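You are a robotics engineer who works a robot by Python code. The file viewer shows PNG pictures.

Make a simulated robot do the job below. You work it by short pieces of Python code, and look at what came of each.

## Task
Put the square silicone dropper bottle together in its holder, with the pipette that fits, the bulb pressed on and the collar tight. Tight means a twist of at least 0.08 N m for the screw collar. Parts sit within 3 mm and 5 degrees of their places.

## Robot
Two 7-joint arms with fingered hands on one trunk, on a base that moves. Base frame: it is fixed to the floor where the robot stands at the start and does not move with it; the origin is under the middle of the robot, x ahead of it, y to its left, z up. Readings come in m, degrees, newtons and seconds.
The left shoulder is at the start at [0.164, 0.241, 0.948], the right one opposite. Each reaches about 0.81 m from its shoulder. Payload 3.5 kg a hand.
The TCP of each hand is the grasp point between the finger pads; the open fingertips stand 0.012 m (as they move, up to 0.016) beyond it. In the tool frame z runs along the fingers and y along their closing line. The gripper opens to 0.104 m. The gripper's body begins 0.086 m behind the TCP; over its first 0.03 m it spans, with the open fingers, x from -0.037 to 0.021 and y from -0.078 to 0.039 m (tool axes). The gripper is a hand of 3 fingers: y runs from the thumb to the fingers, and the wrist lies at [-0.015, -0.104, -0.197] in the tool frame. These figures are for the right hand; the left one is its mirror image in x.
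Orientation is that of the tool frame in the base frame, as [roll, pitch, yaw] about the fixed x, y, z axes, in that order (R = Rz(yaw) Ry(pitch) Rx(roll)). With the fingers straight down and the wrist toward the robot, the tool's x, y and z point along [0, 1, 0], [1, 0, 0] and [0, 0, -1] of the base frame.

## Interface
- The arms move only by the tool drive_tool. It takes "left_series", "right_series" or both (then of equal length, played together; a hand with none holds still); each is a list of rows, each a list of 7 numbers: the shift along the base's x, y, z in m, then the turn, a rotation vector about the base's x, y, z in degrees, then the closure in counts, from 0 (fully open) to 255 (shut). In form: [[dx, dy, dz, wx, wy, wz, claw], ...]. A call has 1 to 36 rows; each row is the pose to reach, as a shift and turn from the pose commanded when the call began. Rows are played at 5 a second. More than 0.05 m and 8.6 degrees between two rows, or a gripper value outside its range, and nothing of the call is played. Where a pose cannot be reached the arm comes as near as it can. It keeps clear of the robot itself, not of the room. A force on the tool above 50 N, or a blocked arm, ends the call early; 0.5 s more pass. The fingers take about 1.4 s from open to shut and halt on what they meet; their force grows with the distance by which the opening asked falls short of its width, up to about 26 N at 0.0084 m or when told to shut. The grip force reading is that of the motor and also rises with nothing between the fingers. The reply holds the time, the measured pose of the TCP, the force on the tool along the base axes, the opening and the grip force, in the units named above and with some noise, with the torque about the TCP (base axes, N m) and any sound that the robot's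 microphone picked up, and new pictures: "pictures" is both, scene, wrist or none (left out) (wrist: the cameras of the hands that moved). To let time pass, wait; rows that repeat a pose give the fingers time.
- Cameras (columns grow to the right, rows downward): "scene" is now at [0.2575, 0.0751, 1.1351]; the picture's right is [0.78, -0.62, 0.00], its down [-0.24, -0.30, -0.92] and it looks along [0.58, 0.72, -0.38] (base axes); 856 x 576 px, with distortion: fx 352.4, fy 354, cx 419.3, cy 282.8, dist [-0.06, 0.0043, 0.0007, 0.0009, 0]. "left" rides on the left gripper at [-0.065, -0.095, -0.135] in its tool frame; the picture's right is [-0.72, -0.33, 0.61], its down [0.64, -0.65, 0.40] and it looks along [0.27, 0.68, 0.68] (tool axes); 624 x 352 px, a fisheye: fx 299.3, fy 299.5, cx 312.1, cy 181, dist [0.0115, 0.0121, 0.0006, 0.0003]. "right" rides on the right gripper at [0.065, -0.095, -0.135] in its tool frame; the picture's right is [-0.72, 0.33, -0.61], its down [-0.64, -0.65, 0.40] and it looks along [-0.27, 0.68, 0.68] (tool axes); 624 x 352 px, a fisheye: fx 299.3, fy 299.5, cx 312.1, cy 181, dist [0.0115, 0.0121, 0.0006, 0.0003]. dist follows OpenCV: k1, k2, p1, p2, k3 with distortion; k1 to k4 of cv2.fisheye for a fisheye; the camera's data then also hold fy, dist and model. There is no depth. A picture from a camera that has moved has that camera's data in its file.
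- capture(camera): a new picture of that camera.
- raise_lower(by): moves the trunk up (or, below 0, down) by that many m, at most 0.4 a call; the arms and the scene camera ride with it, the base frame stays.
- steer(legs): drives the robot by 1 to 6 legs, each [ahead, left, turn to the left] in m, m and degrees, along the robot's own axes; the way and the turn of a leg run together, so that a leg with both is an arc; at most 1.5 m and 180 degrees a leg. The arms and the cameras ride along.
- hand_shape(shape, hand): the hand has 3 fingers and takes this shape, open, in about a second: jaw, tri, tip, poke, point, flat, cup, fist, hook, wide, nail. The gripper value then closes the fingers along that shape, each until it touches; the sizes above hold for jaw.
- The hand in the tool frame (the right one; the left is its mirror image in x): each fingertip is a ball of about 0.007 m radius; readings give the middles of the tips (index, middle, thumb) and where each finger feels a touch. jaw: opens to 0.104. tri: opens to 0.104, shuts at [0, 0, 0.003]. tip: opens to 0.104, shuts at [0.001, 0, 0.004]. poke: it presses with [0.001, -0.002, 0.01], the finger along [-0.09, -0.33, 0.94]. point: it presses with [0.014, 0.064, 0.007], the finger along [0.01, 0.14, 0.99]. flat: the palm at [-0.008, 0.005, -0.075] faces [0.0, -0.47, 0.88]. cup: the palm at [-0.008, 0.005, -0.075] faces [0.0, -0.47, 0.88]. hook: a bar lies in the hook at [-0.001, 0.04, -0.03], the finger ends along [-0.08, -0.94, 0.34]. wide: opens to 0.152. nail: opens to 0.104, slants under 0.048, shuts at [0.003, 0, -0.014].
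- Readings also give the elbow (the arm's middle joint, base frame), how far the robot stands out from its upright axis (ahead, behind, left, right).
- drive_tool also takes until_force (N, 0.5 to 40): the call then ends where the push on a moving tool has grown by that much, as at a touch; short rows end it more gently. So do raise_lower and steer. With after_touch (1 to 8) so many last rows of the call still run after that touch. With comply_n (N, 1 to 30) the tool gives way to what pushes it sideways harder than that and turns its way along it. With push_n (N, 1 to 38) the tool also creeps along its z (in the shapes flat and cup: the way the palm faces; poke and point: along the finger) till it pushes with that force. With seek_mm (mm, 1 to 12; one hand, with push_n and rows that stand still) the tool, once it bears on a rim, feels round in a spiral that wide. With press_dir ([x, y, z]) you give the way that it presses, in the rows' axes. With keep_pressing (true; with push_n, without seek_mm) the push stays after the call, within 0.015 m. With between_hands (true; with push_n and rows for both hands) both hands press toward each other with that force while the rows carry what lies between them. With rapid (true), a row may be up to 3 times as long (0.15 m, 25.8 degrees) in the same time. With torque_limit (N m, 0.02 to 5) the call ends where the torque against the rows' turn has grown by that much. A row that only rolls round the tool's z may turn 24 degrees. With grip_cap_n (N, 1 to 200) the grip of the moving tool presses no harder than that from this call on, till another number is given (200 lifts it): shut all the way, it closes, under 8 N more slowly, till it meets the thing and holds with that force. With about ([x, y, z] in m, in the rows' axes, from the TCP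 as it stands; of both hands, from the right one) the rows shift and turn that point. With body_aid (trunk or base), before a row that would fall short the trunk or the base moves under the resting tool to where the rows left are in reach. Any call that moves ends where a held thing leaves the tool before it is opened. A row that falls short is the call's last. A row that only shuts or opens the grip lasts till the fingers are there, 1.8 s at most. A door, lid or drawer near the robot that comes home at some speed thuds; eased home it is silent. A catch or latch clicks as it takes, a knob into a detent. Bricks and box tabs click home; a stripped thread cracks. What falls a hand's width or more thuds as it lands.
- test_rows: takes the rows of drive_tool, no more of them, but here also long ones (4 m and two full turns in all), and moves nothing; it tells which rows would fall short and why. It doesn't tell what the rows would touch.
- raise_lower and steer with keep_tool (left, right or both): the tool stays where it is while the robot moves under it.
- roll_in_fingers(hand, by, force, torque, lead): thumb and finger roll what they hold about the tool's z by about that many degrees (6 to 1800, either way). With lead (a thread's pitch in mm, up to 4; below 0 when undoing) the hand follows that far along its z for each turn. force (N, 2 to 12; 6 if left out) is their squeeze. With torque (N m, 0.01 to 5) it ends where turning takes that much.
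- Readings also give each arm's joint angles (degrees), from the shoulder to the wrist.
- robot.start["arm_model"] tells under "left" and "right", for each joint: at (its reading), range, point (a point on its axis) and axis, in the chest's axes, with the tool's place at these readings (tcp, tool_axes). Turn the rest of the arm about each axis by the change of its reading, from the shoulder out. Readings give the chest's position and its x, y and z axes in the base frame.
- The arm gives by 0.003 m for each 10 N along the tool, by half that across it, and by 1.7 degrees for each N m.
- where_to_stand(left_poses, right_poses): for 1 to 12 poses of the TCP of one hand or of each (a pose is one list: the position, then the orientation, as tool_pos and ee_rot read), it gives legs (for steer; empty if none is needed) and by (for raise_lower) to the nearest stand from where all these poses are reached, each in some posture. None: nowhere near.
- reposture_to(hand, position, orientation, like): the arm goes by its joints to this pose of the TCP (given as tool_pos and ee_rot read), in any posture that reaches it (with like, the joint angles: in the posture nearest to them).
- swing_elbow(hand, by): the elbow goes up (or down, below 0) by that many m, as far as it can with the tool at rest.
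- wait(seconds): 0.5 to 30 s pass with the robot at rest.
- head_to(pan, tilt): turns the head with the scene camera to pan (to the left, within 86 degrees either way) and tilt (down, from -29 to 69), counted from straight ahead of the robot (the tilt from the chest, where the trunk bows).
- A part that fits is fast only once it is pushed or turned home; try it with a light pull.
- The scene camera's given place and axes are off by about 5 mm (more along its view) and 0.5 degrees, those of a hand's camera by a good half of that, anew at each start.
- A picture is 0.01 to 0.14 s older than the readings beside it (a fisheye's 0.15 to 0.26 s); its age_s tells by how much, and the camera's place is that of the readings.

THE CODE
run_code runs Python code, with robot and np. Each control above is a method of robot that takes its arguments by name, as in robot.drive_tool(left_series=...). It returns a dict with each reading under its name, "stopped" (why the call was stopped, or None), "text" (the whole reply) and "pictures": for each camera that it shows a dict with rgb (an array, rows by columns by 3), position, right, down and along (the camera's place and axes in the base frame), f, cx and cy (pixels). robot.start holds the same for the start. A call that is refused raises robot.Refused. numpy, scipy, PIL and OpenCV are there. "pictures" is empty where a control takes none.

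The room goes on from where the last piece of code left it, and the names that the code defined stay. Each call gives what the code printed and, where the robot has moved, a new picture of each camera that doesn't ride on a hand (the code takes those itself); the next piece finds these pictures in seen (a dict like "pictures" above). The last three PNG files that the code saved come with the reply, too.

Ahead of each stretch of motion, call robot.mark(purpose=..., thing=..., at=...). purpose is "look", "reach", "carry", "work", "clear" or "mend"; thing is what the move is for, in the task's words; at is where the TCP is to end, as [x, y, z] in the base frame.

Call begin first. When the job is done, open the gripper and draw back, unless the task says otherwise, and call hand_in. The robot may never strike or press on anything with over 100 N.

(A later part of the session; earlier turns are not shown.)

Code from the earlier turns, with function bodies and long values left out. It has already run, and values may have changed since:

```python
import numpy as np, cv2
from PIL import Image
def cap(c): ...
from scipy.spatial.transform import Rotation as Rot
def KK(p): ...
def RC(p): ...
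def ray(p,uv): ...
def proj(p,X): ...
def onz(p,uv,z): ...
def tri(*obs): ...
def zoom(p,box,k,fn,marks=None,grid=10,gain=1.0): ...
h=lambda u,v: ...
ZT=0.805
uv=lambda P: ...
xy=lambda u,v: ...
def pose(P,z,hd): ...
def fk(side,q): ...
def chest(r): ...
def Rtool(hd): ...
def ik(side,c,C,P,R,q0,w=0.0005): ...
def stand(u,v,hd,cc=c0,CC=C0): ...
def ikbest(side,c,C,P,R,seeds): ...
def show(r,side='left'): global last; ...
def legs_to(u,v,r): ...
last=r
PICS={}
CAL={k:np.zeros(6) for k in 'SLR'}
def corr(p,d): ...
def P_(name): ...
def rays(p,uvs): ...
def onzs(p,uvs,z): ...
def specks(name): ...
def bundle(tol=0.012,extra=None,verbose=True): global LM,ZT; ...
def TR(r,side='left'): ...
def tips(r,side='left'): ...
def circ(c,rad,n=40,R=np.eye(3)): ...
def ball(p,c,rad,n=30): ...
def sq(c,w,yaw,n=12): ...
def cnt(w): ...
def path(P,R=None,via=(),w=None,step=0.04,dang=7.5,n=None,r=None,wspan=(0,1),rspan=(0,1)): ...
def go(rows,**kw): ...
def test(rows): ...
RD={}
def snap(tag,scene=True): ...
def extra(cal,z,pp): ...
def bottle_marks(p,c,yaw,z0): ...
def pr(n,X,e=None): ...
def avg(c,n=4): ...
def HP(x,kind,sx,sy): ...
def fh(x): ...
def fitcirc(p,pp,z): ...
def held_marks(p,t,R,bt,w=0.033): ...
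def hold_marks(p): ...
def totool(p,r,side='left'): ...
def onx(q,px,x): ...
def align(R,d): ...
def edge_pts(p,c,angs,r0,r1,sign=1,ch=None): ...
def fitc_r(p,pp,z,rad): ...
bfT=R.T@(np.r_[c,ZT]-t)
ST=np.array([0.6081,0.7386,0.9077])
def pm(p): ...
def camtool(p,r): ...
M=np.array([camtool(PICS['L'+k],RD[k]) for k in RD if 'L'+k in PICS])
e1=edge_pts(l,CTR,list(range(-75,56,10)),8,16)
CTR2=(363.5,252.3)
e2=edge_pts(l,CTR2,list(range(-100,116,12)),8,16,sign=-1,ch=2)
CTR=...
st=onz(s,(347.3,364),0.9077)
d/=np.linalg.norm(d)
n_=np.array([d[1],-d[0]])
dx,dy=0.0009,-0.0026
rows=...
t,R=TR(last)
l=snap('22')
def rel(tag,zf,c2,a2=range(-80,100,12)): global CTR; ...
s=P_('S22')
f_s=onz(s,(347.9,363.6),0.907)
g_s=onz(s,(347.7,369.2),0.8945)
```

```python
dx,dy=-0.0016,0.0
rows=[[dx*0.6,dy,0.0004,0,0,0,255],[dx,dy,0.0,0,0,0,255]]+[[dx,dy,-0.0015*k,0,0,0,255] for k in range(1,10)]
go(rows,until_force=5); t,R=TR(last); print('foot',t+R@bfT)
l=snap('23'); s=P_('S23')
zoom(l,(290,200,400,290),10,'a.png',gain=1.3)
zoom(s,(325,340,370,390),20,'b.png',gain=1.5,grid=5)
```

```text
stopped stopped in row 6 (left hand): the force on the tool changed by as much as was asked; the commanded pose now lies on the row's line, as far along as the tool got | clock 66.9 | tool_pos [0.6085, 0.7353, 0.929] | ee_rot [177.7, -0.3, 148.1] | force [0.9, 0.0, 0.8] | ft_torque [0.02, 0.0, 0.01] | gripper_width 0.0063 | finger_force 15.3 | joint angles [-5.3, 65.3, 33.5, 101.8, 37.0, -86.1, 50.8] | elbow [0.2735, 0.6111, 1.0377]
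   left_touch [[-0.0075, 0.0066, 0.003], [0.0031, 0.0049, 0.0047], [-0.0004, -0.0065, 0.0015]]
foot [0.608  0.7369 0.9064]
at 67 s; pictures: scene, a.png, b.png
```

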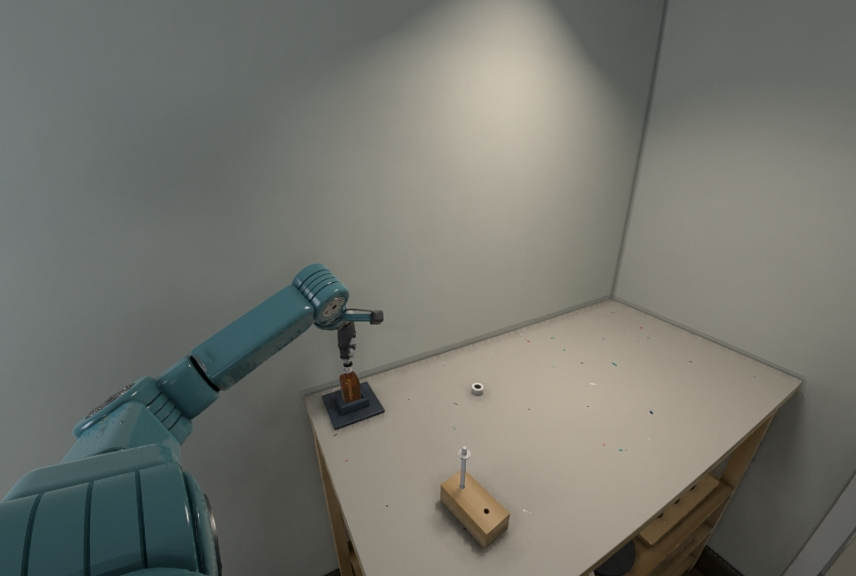

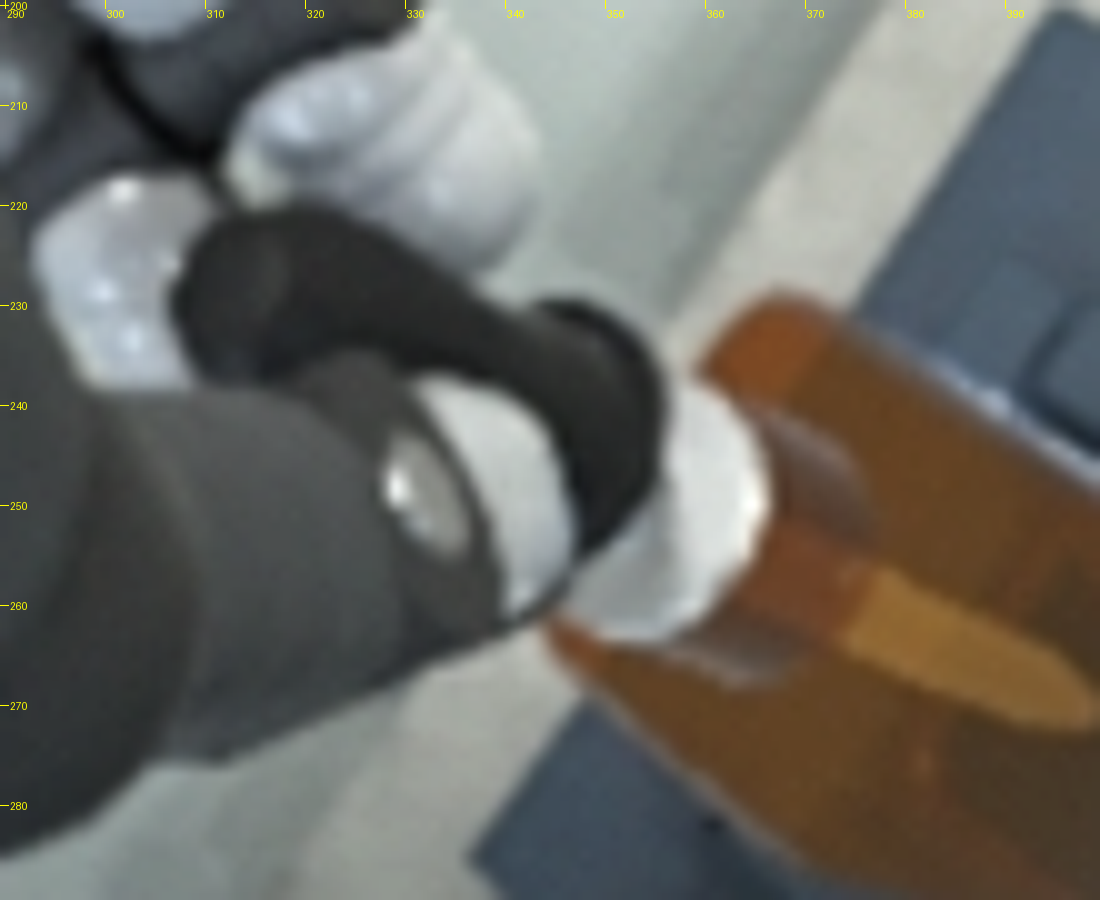

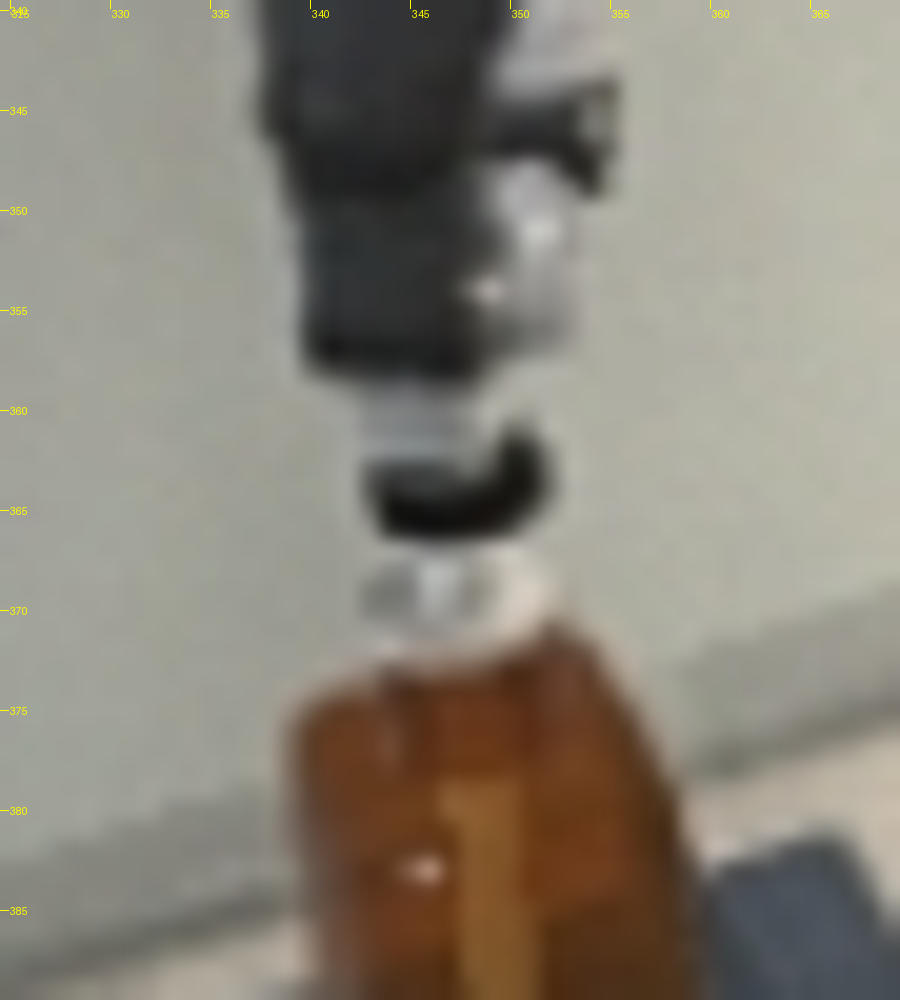

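```python
rel('23',0.9064,(354.3,250.3),range(-60,110,12))
s=P_('S23'); f_s=onz(s,(347.3,363.8),0.907); g_s=onz(s,(347.3,369.3),0.8945); print((g_s-f_s)[:2]@n_)
a_=np.array(zoom(P_('L22'),(330,200,420,300),8,None,gain=1.3)); b_=np.array(zoom(P_('L23'),(330,200,420,300),8,None,gain=1.3))
Image.fromarray(np.hstack([a_,b_])).save('b.png')
```

```text
foot [0.6089 0.7351] flange [0.6076 0.7348] shift [-0.0014 -0.0004] 0.000383541827810311 0.0004122274934248195
-0.0012701478064243727
at 67 s; pictures: a.png, b.png
```

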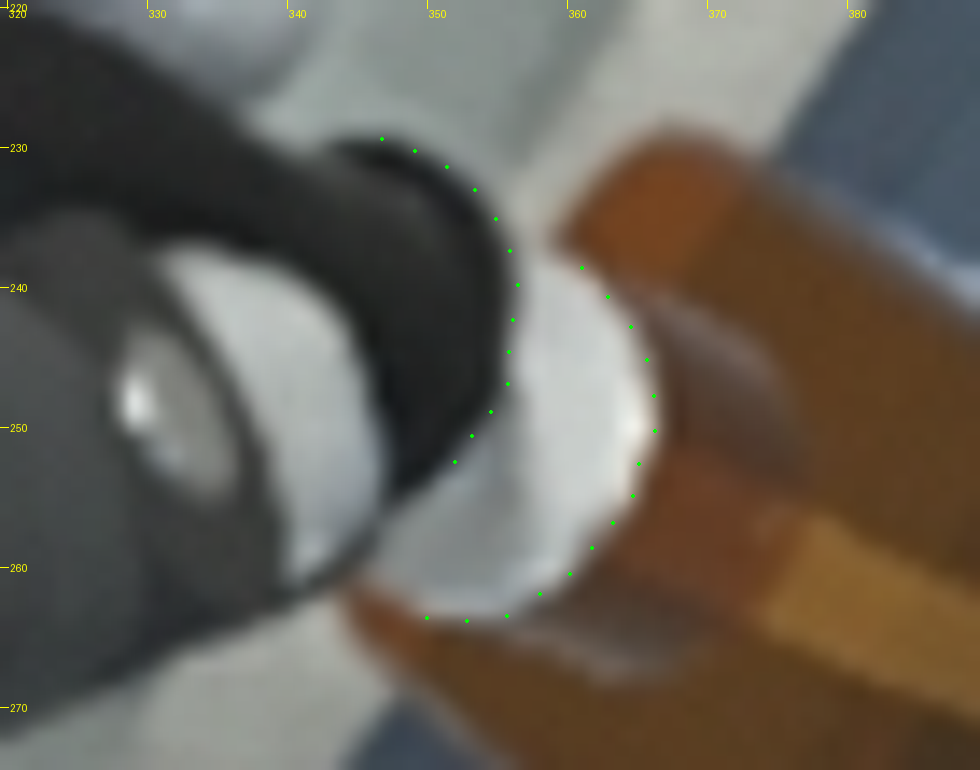

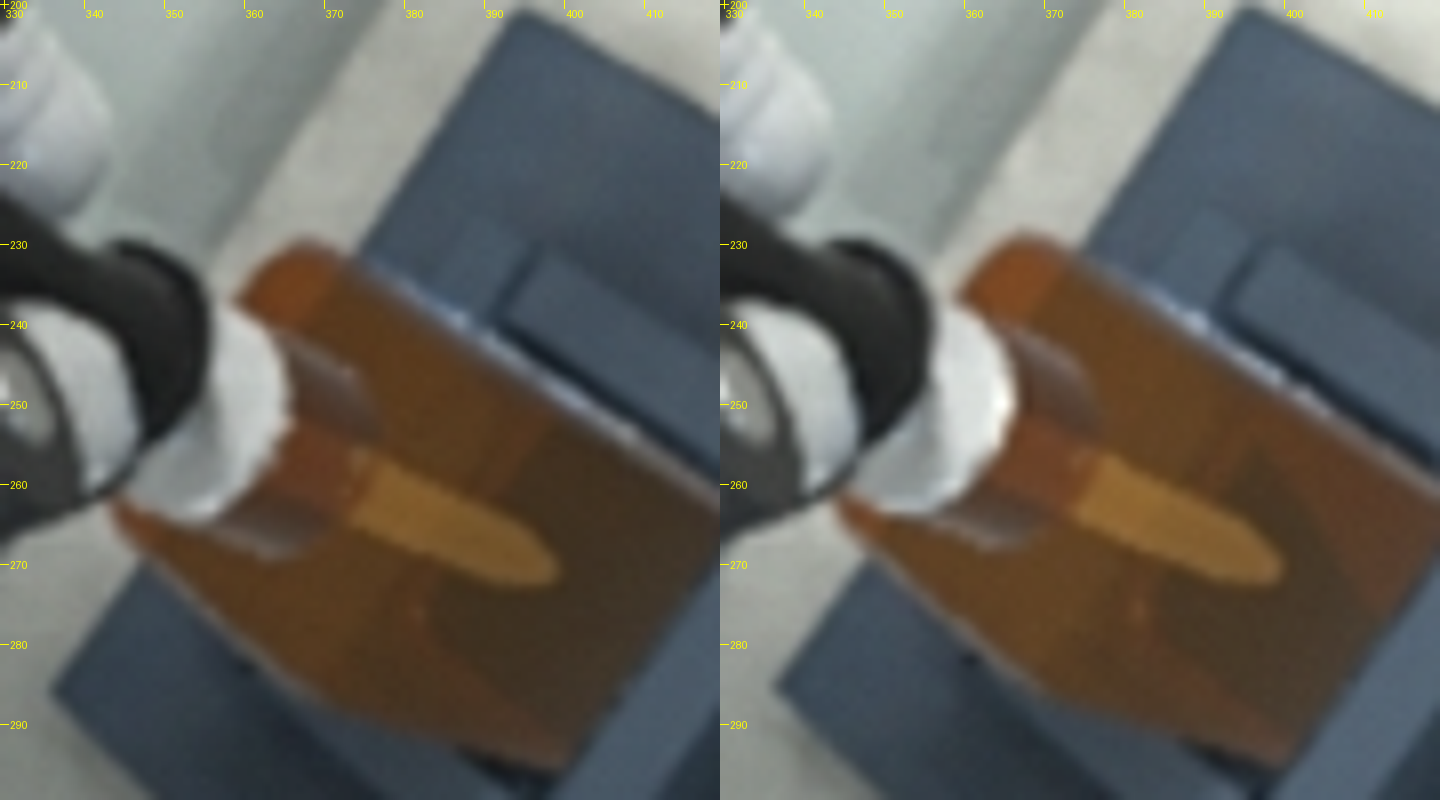

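```python
dx,dy=-0.0016,0.0
rows=[[dx*0.4,dy,0.0014,0,0,0,255],[dx,dy,0.0014,0,0,0,255]]+[[dx,dy,0.0014-0.0015*k,0,0,0,255] for k in range(1,12)]
go(rows,until_force=8); t,R=TR(last); print('foot',t+R@bfT)
l=snap('24'); s=P_('S24')
zoom(l,(290,200,400,290),10,'b.png',gain=1.3)
zoom(s,(325,340,370,390),20,'c.png',gain=1.5,grid=5)
```

```text
stopped None | clock 69.7 | tool_pos [0.6059, 0.7353, 0.917] | ee_rot [178.0, -0.3, 148.1] | force [0.3, 0.5, 5.0] | ft_torque [0.03, 0.03, -0.01] | gripper_width 0.0063 | finger_force 16.4 | joint angles [-5.6, 64.1, 32.8, 101.4, 36.1, -84.9, 50.8] | elbow [0.2705, 0.6064, 1.0307]
   left_touch [[-0.0068, 0.0061, 0.0038], [0.0037, 0.0052, 0.0044], [-0.001, -0.0062, 0.0018]]
   heard snap
foot [0.6053 0.7368 0.8944]
at 70 s; pictures: scene, b.png, c.png
```

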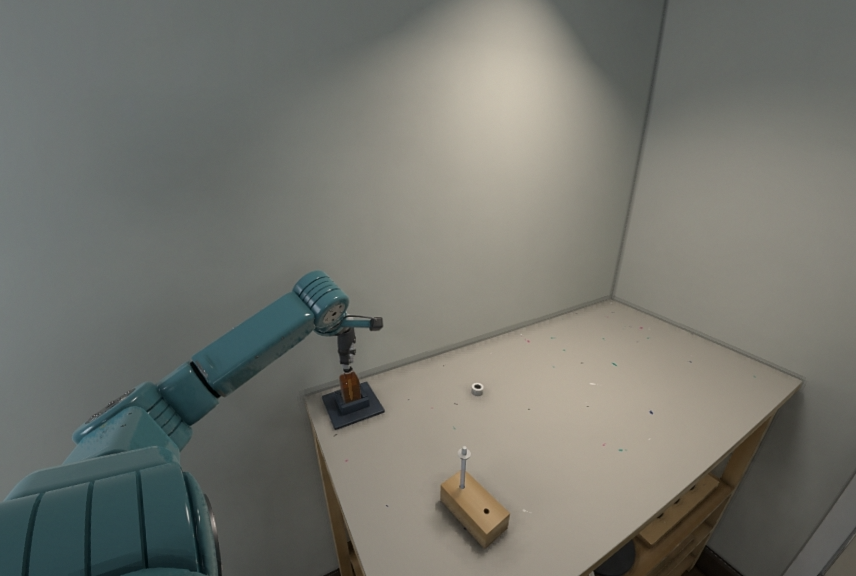

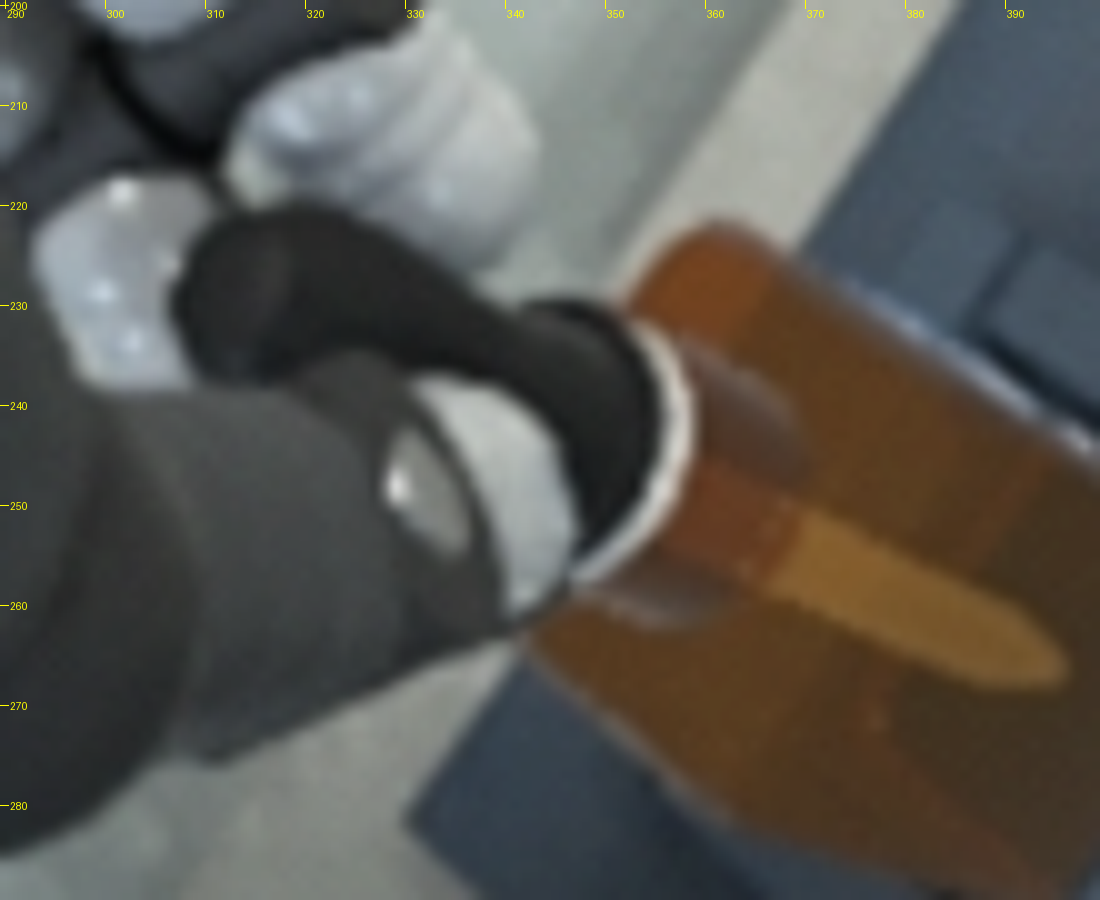

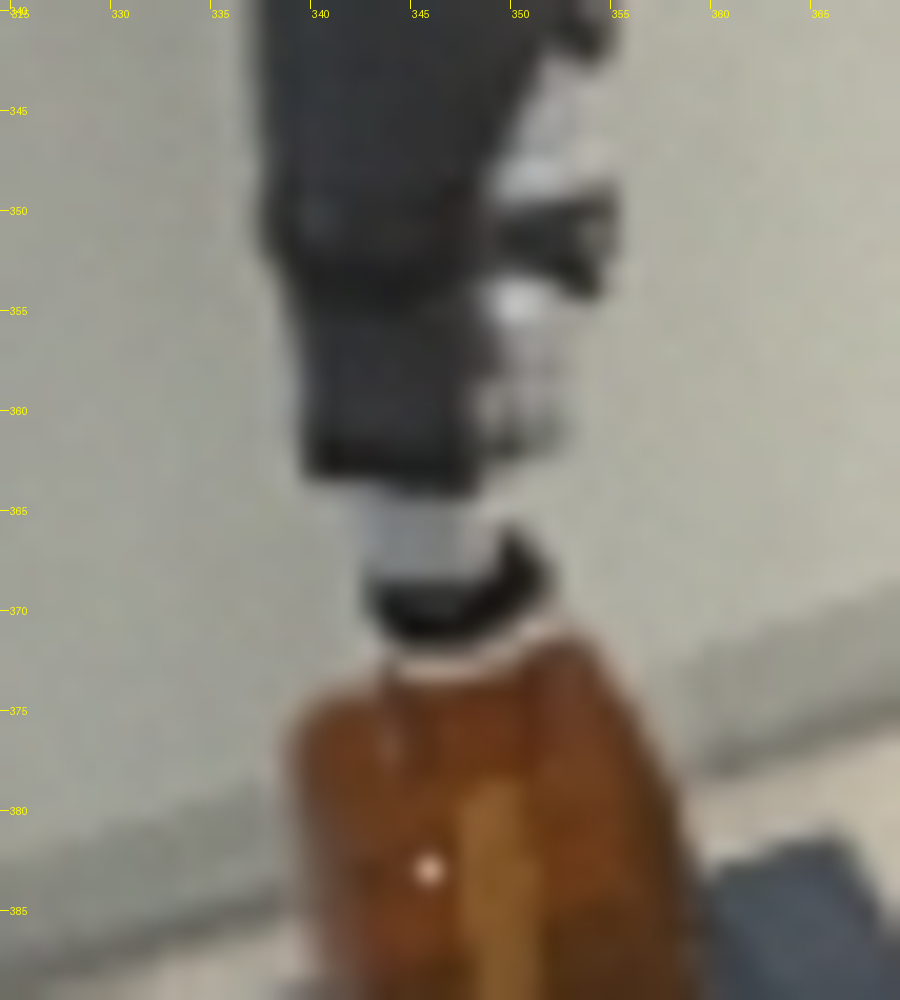

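```python
go([[0,0,0,0,0,0,255]]*4,push_n=11); t,R=TR(last); print('foot',t+R@bfT, last.get('left_mean force'))
l=snap('25'); a_=np.array(zoom(l,(320,210,410,290),9,None,gain=1.3))
go([[0.0003,0,z,0,0,0,255] for z in (0.003,0.0055,0.0075,0.0075)]); t,R=TR(last); print('foot',t+R@bfT, last.get('left_mean force'))
l=snap('26'); b_=np.array(zoom(l,(320,210,410,290),9,None,gain=1.3))
Image.fromarray(np.hstack([a_,b_])).save('a.png')
zoom(P_('S26'),(325,340,370,410),14,'c.png',gain=1.5,grid=5)
```

```text
stopped None | clock 70.8 | tool_pos [0.6056, 0.7366, 0.9157] | ee_rot [177.7, -0.2, 148.0] | force [-0.4, 0.0, 11.8] | ft_torque [0.0, 0.03, 0.0] | gripper_width 0.0068 | finger_force 16.3 | joint angles [-5.6, 63.9, 32.7, 101.4, 35.8, -84.5, 50.8] | elbow [0.2691, 0.6048, 1.0316]
   left_touch [[-0.0072, 0.0061, 0.0029], [0.0048, 0.0052, 0.0061], [-0.001, -0.0064, 0.0021]]
foot [0.6051 0.7382 0.8931] [-0.39, -0.14, 8.29]
stopped None | clock 71.8 | tool_pos [0.6055, 0.7366, 0.9181] | ee_rot [178.2, -0.4, 148.1] | force [0.2, 0.6, 0.6] | ft_torque [0.03, -0.02, 0.0] | gripper_width 0.0063 | finger_force 16.1 | joint angles [-5.5, 64.1, 32.9, 101.5, 36.3, -85.2, 50.6] | elbow [0.2715, 0.6072, 1.029]
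   left_touch [[-0.0068, 0.0061, 0.0042], [0.004, 0.0052, 0.005], [-0.0015, -0.0055, 0.0015]]
foot [0.6049 0.7381 0.8955] None
at 72 s; pictures: scene, a.png, c.png
```

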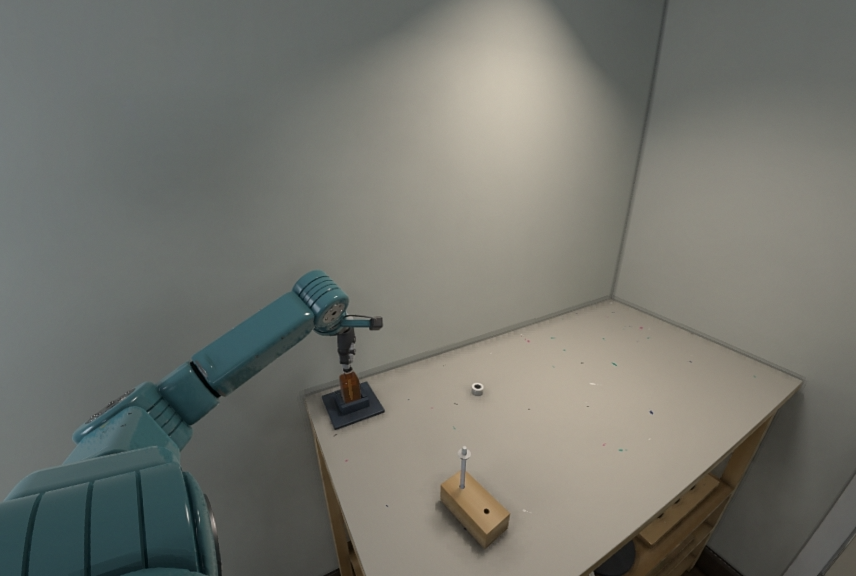

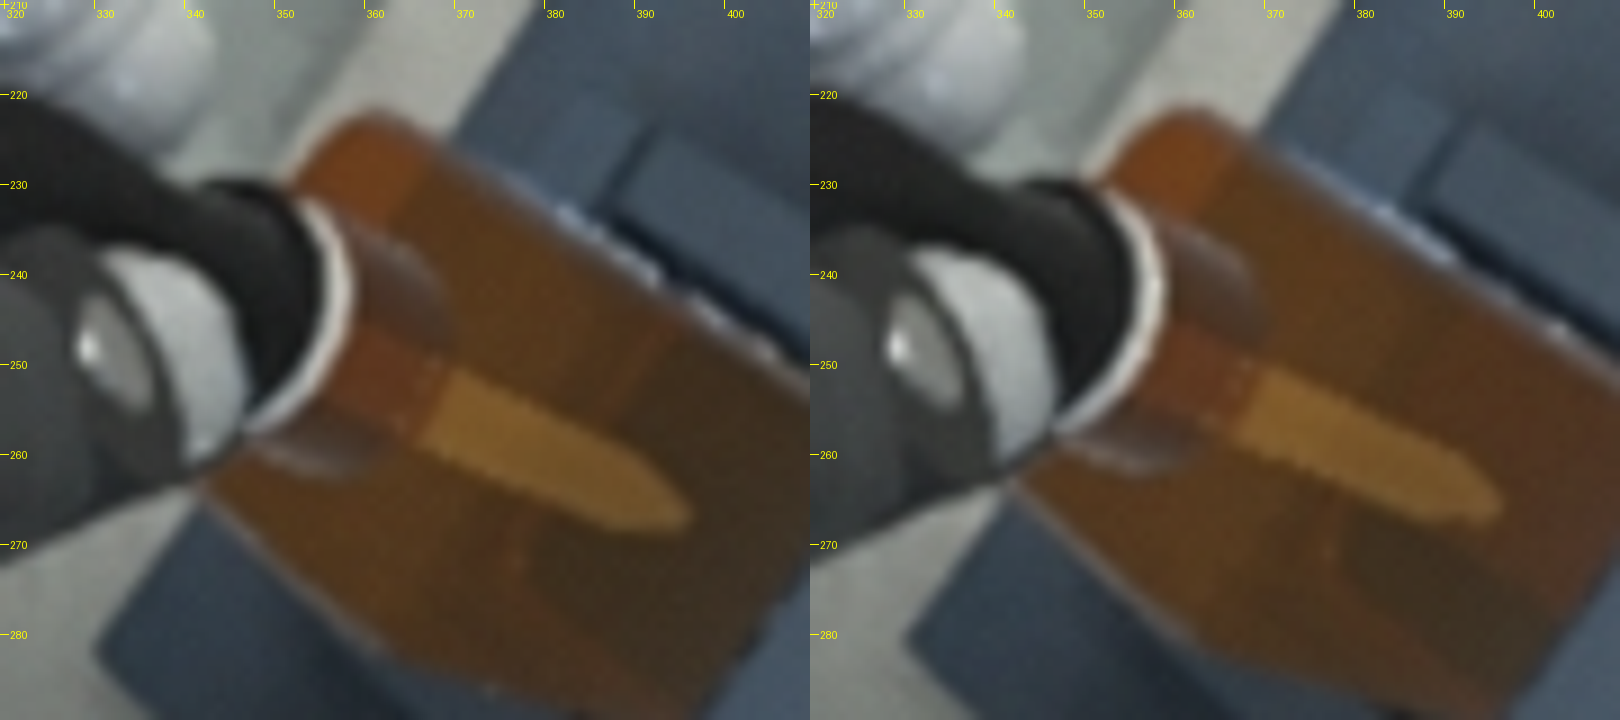

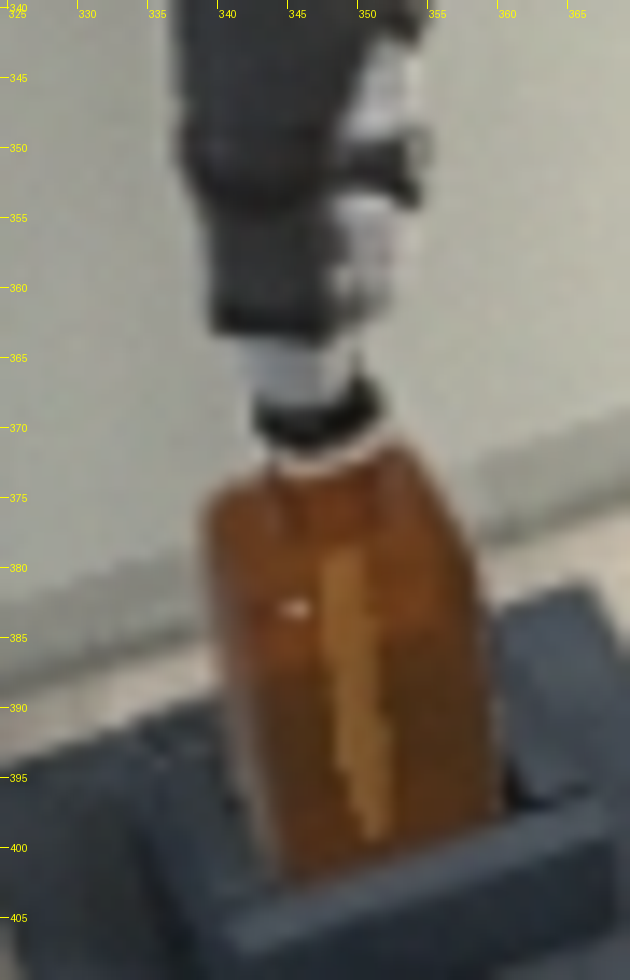

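```python
go([[0.0005,0,z,0,0,0,255] for z in (0.0025,0.0045,0.0045,0.0045)]); t,R=TR(last); print('foot',t+R@bfT, last.get('left_mean force'))
l=snap('27'); b_=np.array(zoom(l,(320,210,410,290),9,None,gain=1.3))
Image.fromarray(np.hstack([a_,b_])).save('a.png')
zoom(P_('S27'),(325,340,370,410),14,'c.png',gain=1.5,grid=5)
```

```text
stopped None | clock 72.7 | tool_pos [0.6052, 0.7358, 0.9211] | ee_rot [178.2, -0.4, 148.0] | force [-0.5, -0.4, -0.5] | ft_torque [0.0, 0.01, 0.0] | gripper_width 0.0063 | finger_force 15.8 | joint angles [-5.4, 64.4, 33.4, 101.6, 36.6, -85.7, 50.4] | elbow [0.2713, 0.6101, 1.0329]
   left_touch [[-0.0072, 0.0053, 0.0036], [0.0037, 0.0046, 0.0039], [-0.0016, -0.0057, 0.0026]]
foot [0.6046 0.7373 0.8985] [0.33, 0.03, -0.29]
at 73 s; pictures: scene, a.png, c.png
```

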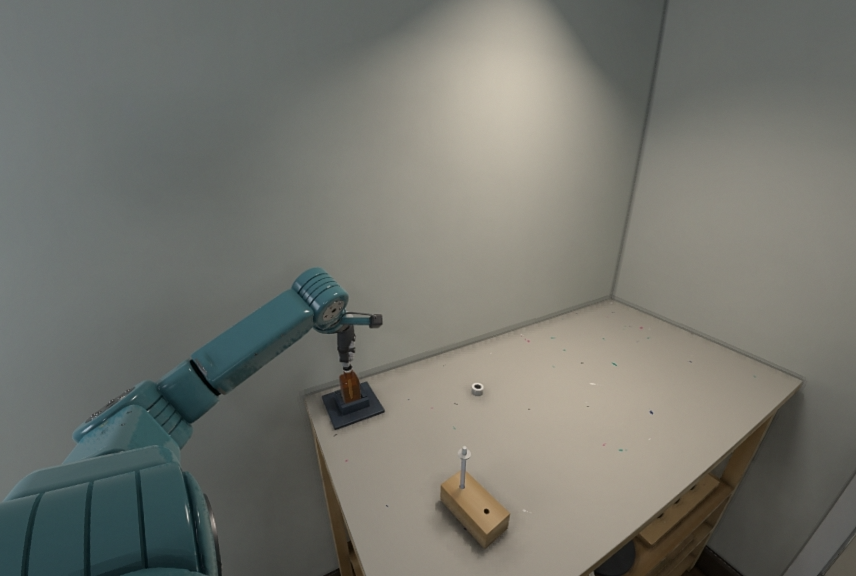

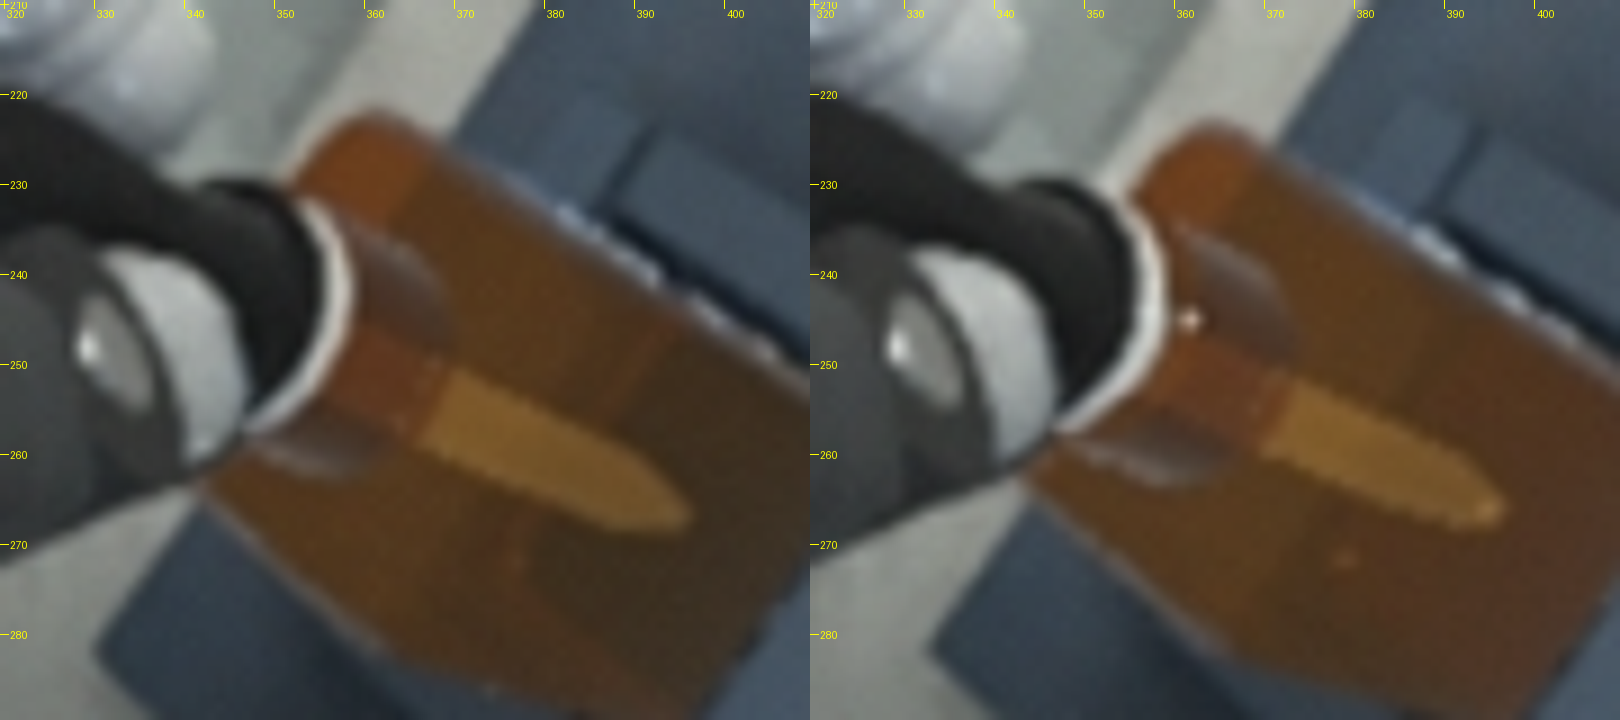

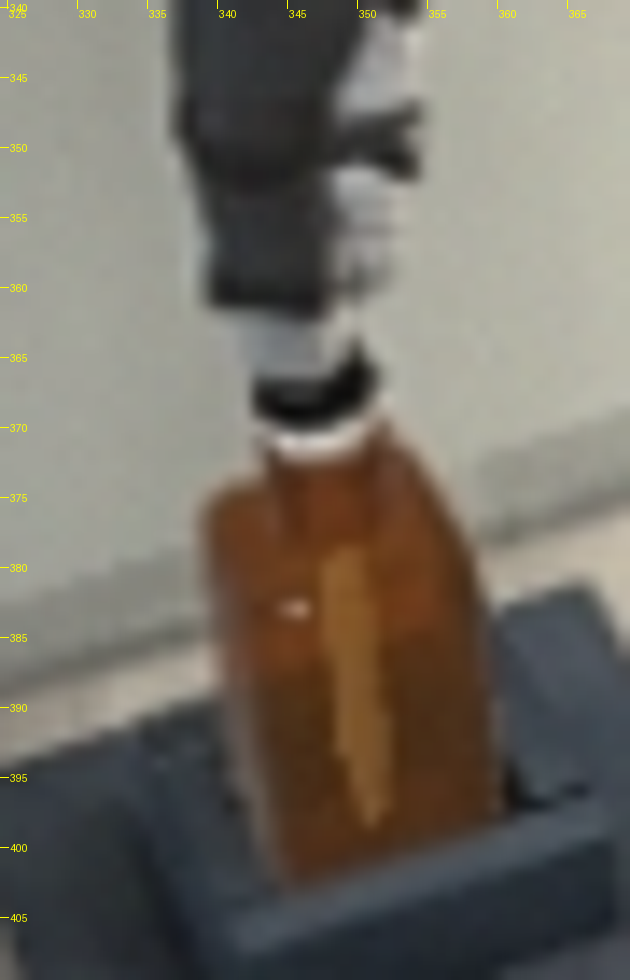

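```python
go([[0.0008,0.0003,-0.0015*k,0,0,0,255] for k in range(1,6)],until_force=2.5); t,R=TR(last); print('foot',t+R@bfT)
robot.mark(purpose='clear',thing='bulb',at=(t+[0,0,0.04]).tolist())
g=cnt(0.036)
go([[0,0,0,0,0,0,g]]+[[0,0,z,0,0,0,g] for z in (0.007,0.02,0.033,0.04)])
l=snap('28'); s=P_('S28')
zoom(l,(300,200,430,310),8,'a.png',gain=1.3)
zoom(s,(325,335,370,410),14,'c.png',gain=1.5,grid=5)
```

```text
stopped stopped in row 5 (left hand): the force on the tool changed by as much as was asked; the commanded pose now lies on the row's line, as far along as the tool got | clock 74.4 | tool_pos [0.6089, 0.7368, 0.9175] | ee_rot [178.2, -0.4, 148.0] | force [-0.5, -0.1, 1.2] | ft_torque [0.0, -0.01, 0.01] | gripper_width 0.0064 | finger_force 16.3 | joint angles [-5.1, 64.3, 32.4, 101.1, 36.3, -85.1, 50.6] | elbow [0.2699, 0.6077, 1.0294]
   left_touch [[-0.007, 0.0059, 0.0031], [0.0034, 0.0057, 0.0051], [-0.0012, -0.006, 0.001]]
foot [0.6083 0.7383 0.8949]
stopped None | clock 76.8 | tool_pos [0.6082, 0.7355, 0.9576] | ee_rot [178.2, -0.4, 148.0] | force [-0.3, 0.5, 0.2] | ft_torque [0.01, -0.01, -0.03] | gripper_width 0.0361 | finger_force 0.1 | joint angles [-2.9, 67.6, 34.8, 101.6, 39.4, -89.9, 49.5] | elbow [0.2782, 0.6135, 1.0499]
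at 77 s; pictures: scene, a.png, c.png
```

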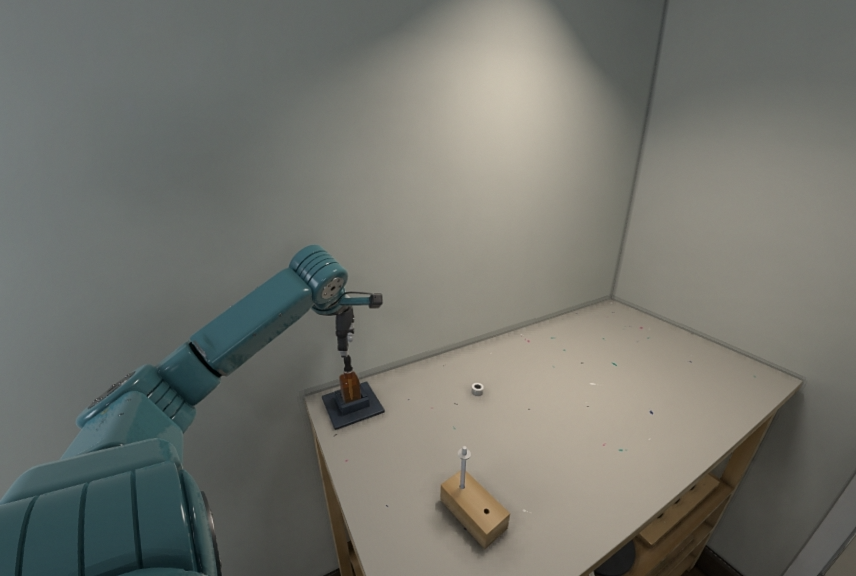

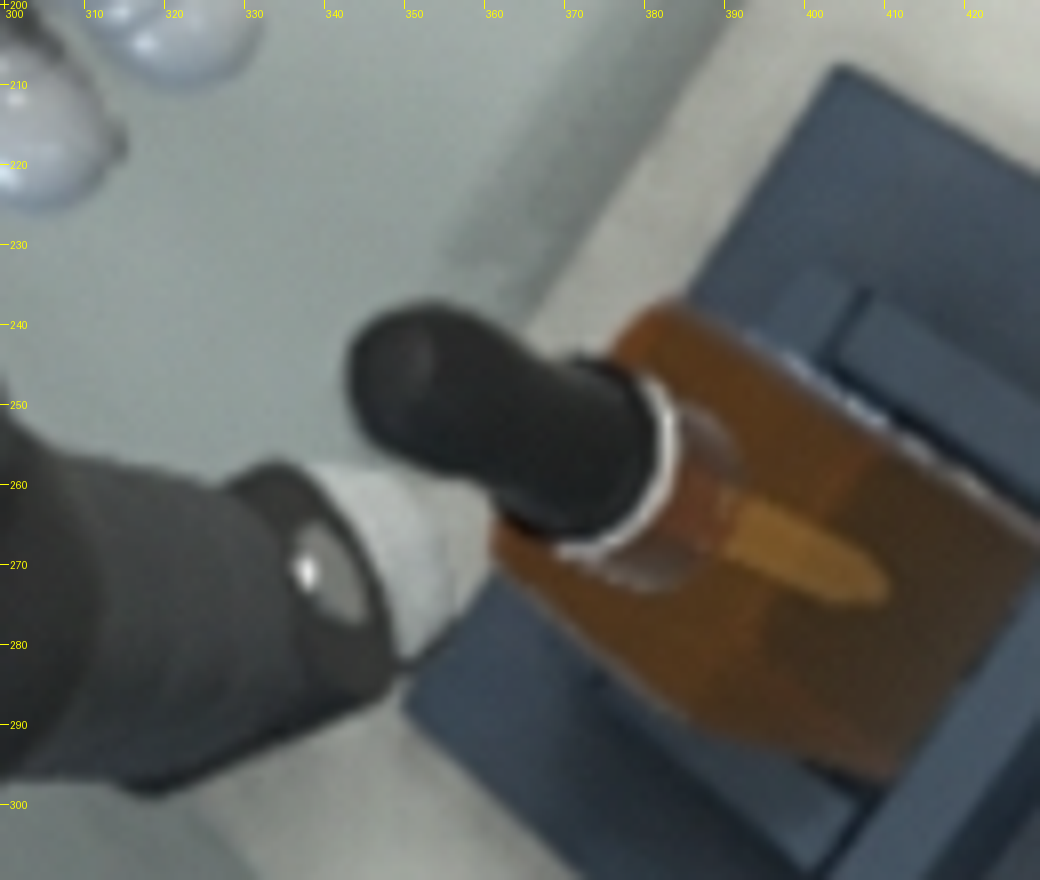

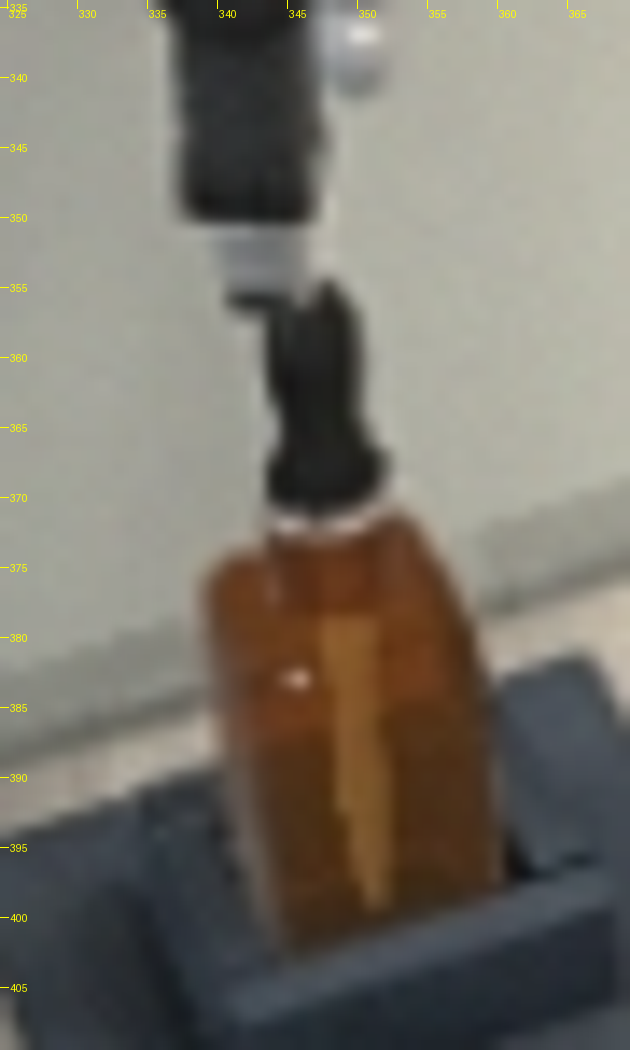

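```python
CO=np.array([0.8513,0.5910,ZT])
TILT=Rot.from_euler('x',-1.5,degrees=True).as_matrix()
Rc=Rtool(38)@TILT; Pcg=CO+[0,0,0.0105]-Rc@np.array([0,0.0,0.003])
robot.mark(purpose='reach',thing='collar',at=Pcg.tolist())
rows=path(Pcg+[0,0,0.032],Rc,via=[[0.72,0.67,0.965],Pcg+[0,0,0.09]],n=12,w=0.05); test(rows)
go(rows,grip_cap_n=200)
l=snap('29'); t,R=TR(last)
zoom(l,(310,200,410,300),10,'a.png',marks=np.vstack([proj(l,circ(CO+[0,0,.0165],.0135,24)),proj(l,circ(CO+[0,0,.0165],.008,16)),proj(l,circ(CO,.0135,24))]),gain=1.1)
```

```text
12 rows: every row is in reach
stopped None | clock 79.8 | tool_pos [0.8504, 0.592, 0.8447] | ee_rot [178.5, 0.1, 128.1] | force [-0.8, -0.8, -0.1] | ft_torque [-0.03, -0.02, 0.0] | gripper_width 0.0498 | finger_force 0.1 | joint angles [59.7, 40.4, -29.3, 60.0, 24.1, -68.6, 40.8] | elbow [0.4766, 0.516, 1.0141]
at 80 s; pictures: scene, a.png
```

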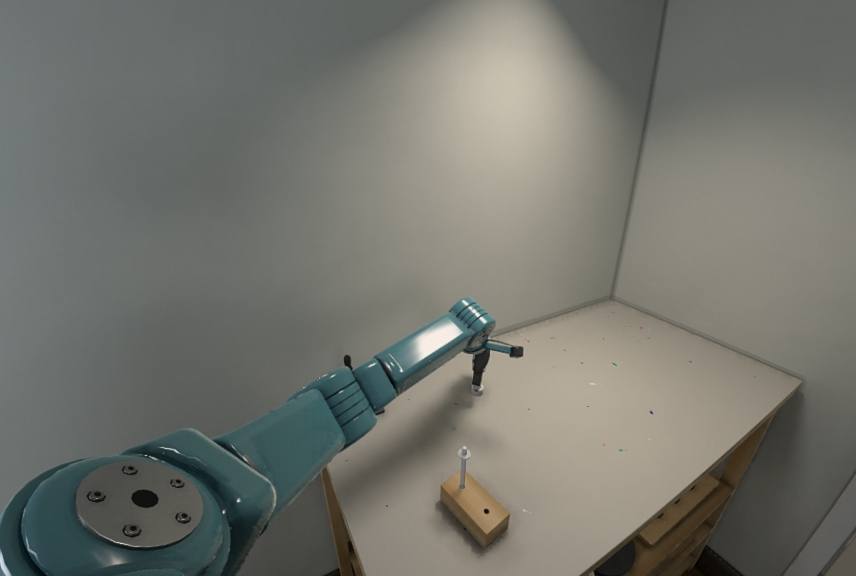

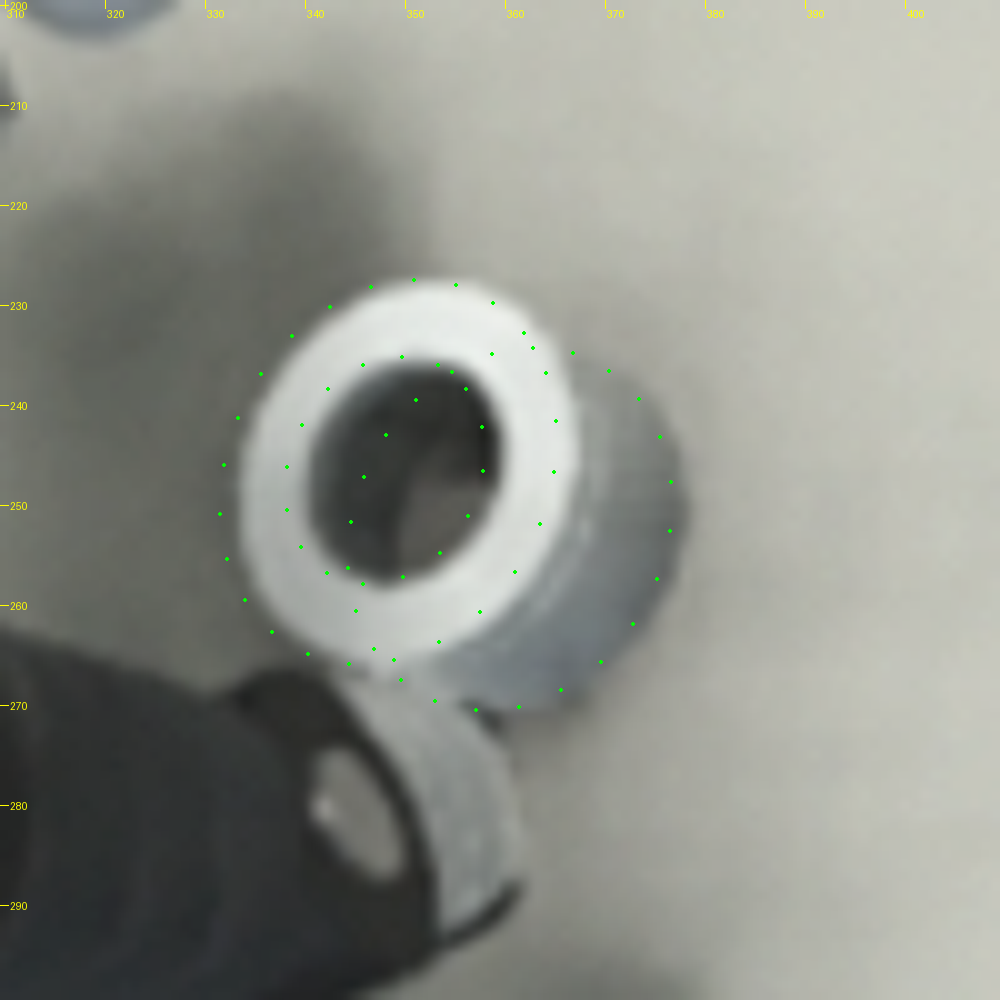

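```python
ks=[k for k in RD if 'L'+k in PICS]
Mq=[totool(PICS['L'+k],RD[k]) for k in ks]
LTM=dict(PICS['L29']); LTM['position']=np.mean([q['position'] for q in Mq],0)
for k in('right','down','along'): LTM[k]=np.mean([q[k] for q in Mq],0)
LTM=corr(LTM,CAL['L'])
def LF(tag):
    t,R=TR(RD[tag]); q=dict(LTM); q['rgb']=PICS['L'+tag]['rgb']; q['position']=t+R@LTM['position']
    for k in('right','down','along'): q[k]=R@LTM[k]
    return q
l=LF('29'); CTR=(350,247); e=edge_pts(l,CTR,list(range(0,360,20)),6,13.5); print('hole',fitcirc(l,e,ZT+0.0168))
eo=edge_pts(l,CTR,list(range(150,300,15)),14,23,sign=-1); print('outer',fitcirc(l,eo,ZT+0.0168))
CO[:2]=fitcirc(l,e,ZT+0.0168)[:2]
Pcg=CO+[0,0,0.0108]-Rc@np.array([0,0.0,0.003])
rows=path(Pcg,Rc,n=5,w=0.042)
go(rows); t,R=TR(last); print(Pcg,'collar in tool',R.T@(CO+[0,0,0.0108]-t))
l=snap('30'); l=LF('30')
zoom(l,(280,180,400,300),8,'a.png',marks=np.vstack([proj(l,circ(CO+[0,0,.0168],.0135,24))]+[proj(l,ball(l,t,.007,16)) for t in tips(last)]),gain=1.2)
```

```text
hole [0.8504 0.5896 0.0078]
outer [0.8506 0.5897 0.0133]
stopped None | clock 81.0 | tool_pos [0.8498, 0.5905, 0.8171] | ee_rot [178.5, 0.1, 128.1] | force [-0.2, 0.5, -0.3] | ft_torque [0.05, -0.02, 0.01] | gripper_width 0.0421 | finger_force 0.1 | joint angles [57.7, 39.2, -29.4, 57.6, 23.0, -64.9, 41.7] | elbow [0.478, 0.5091, 1.0066]
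[0.8503 0.5896 0.8151] collar in tool [-0.001  -0.0002  0.005 ]
at 81 s; pictures: scene, a.png
```

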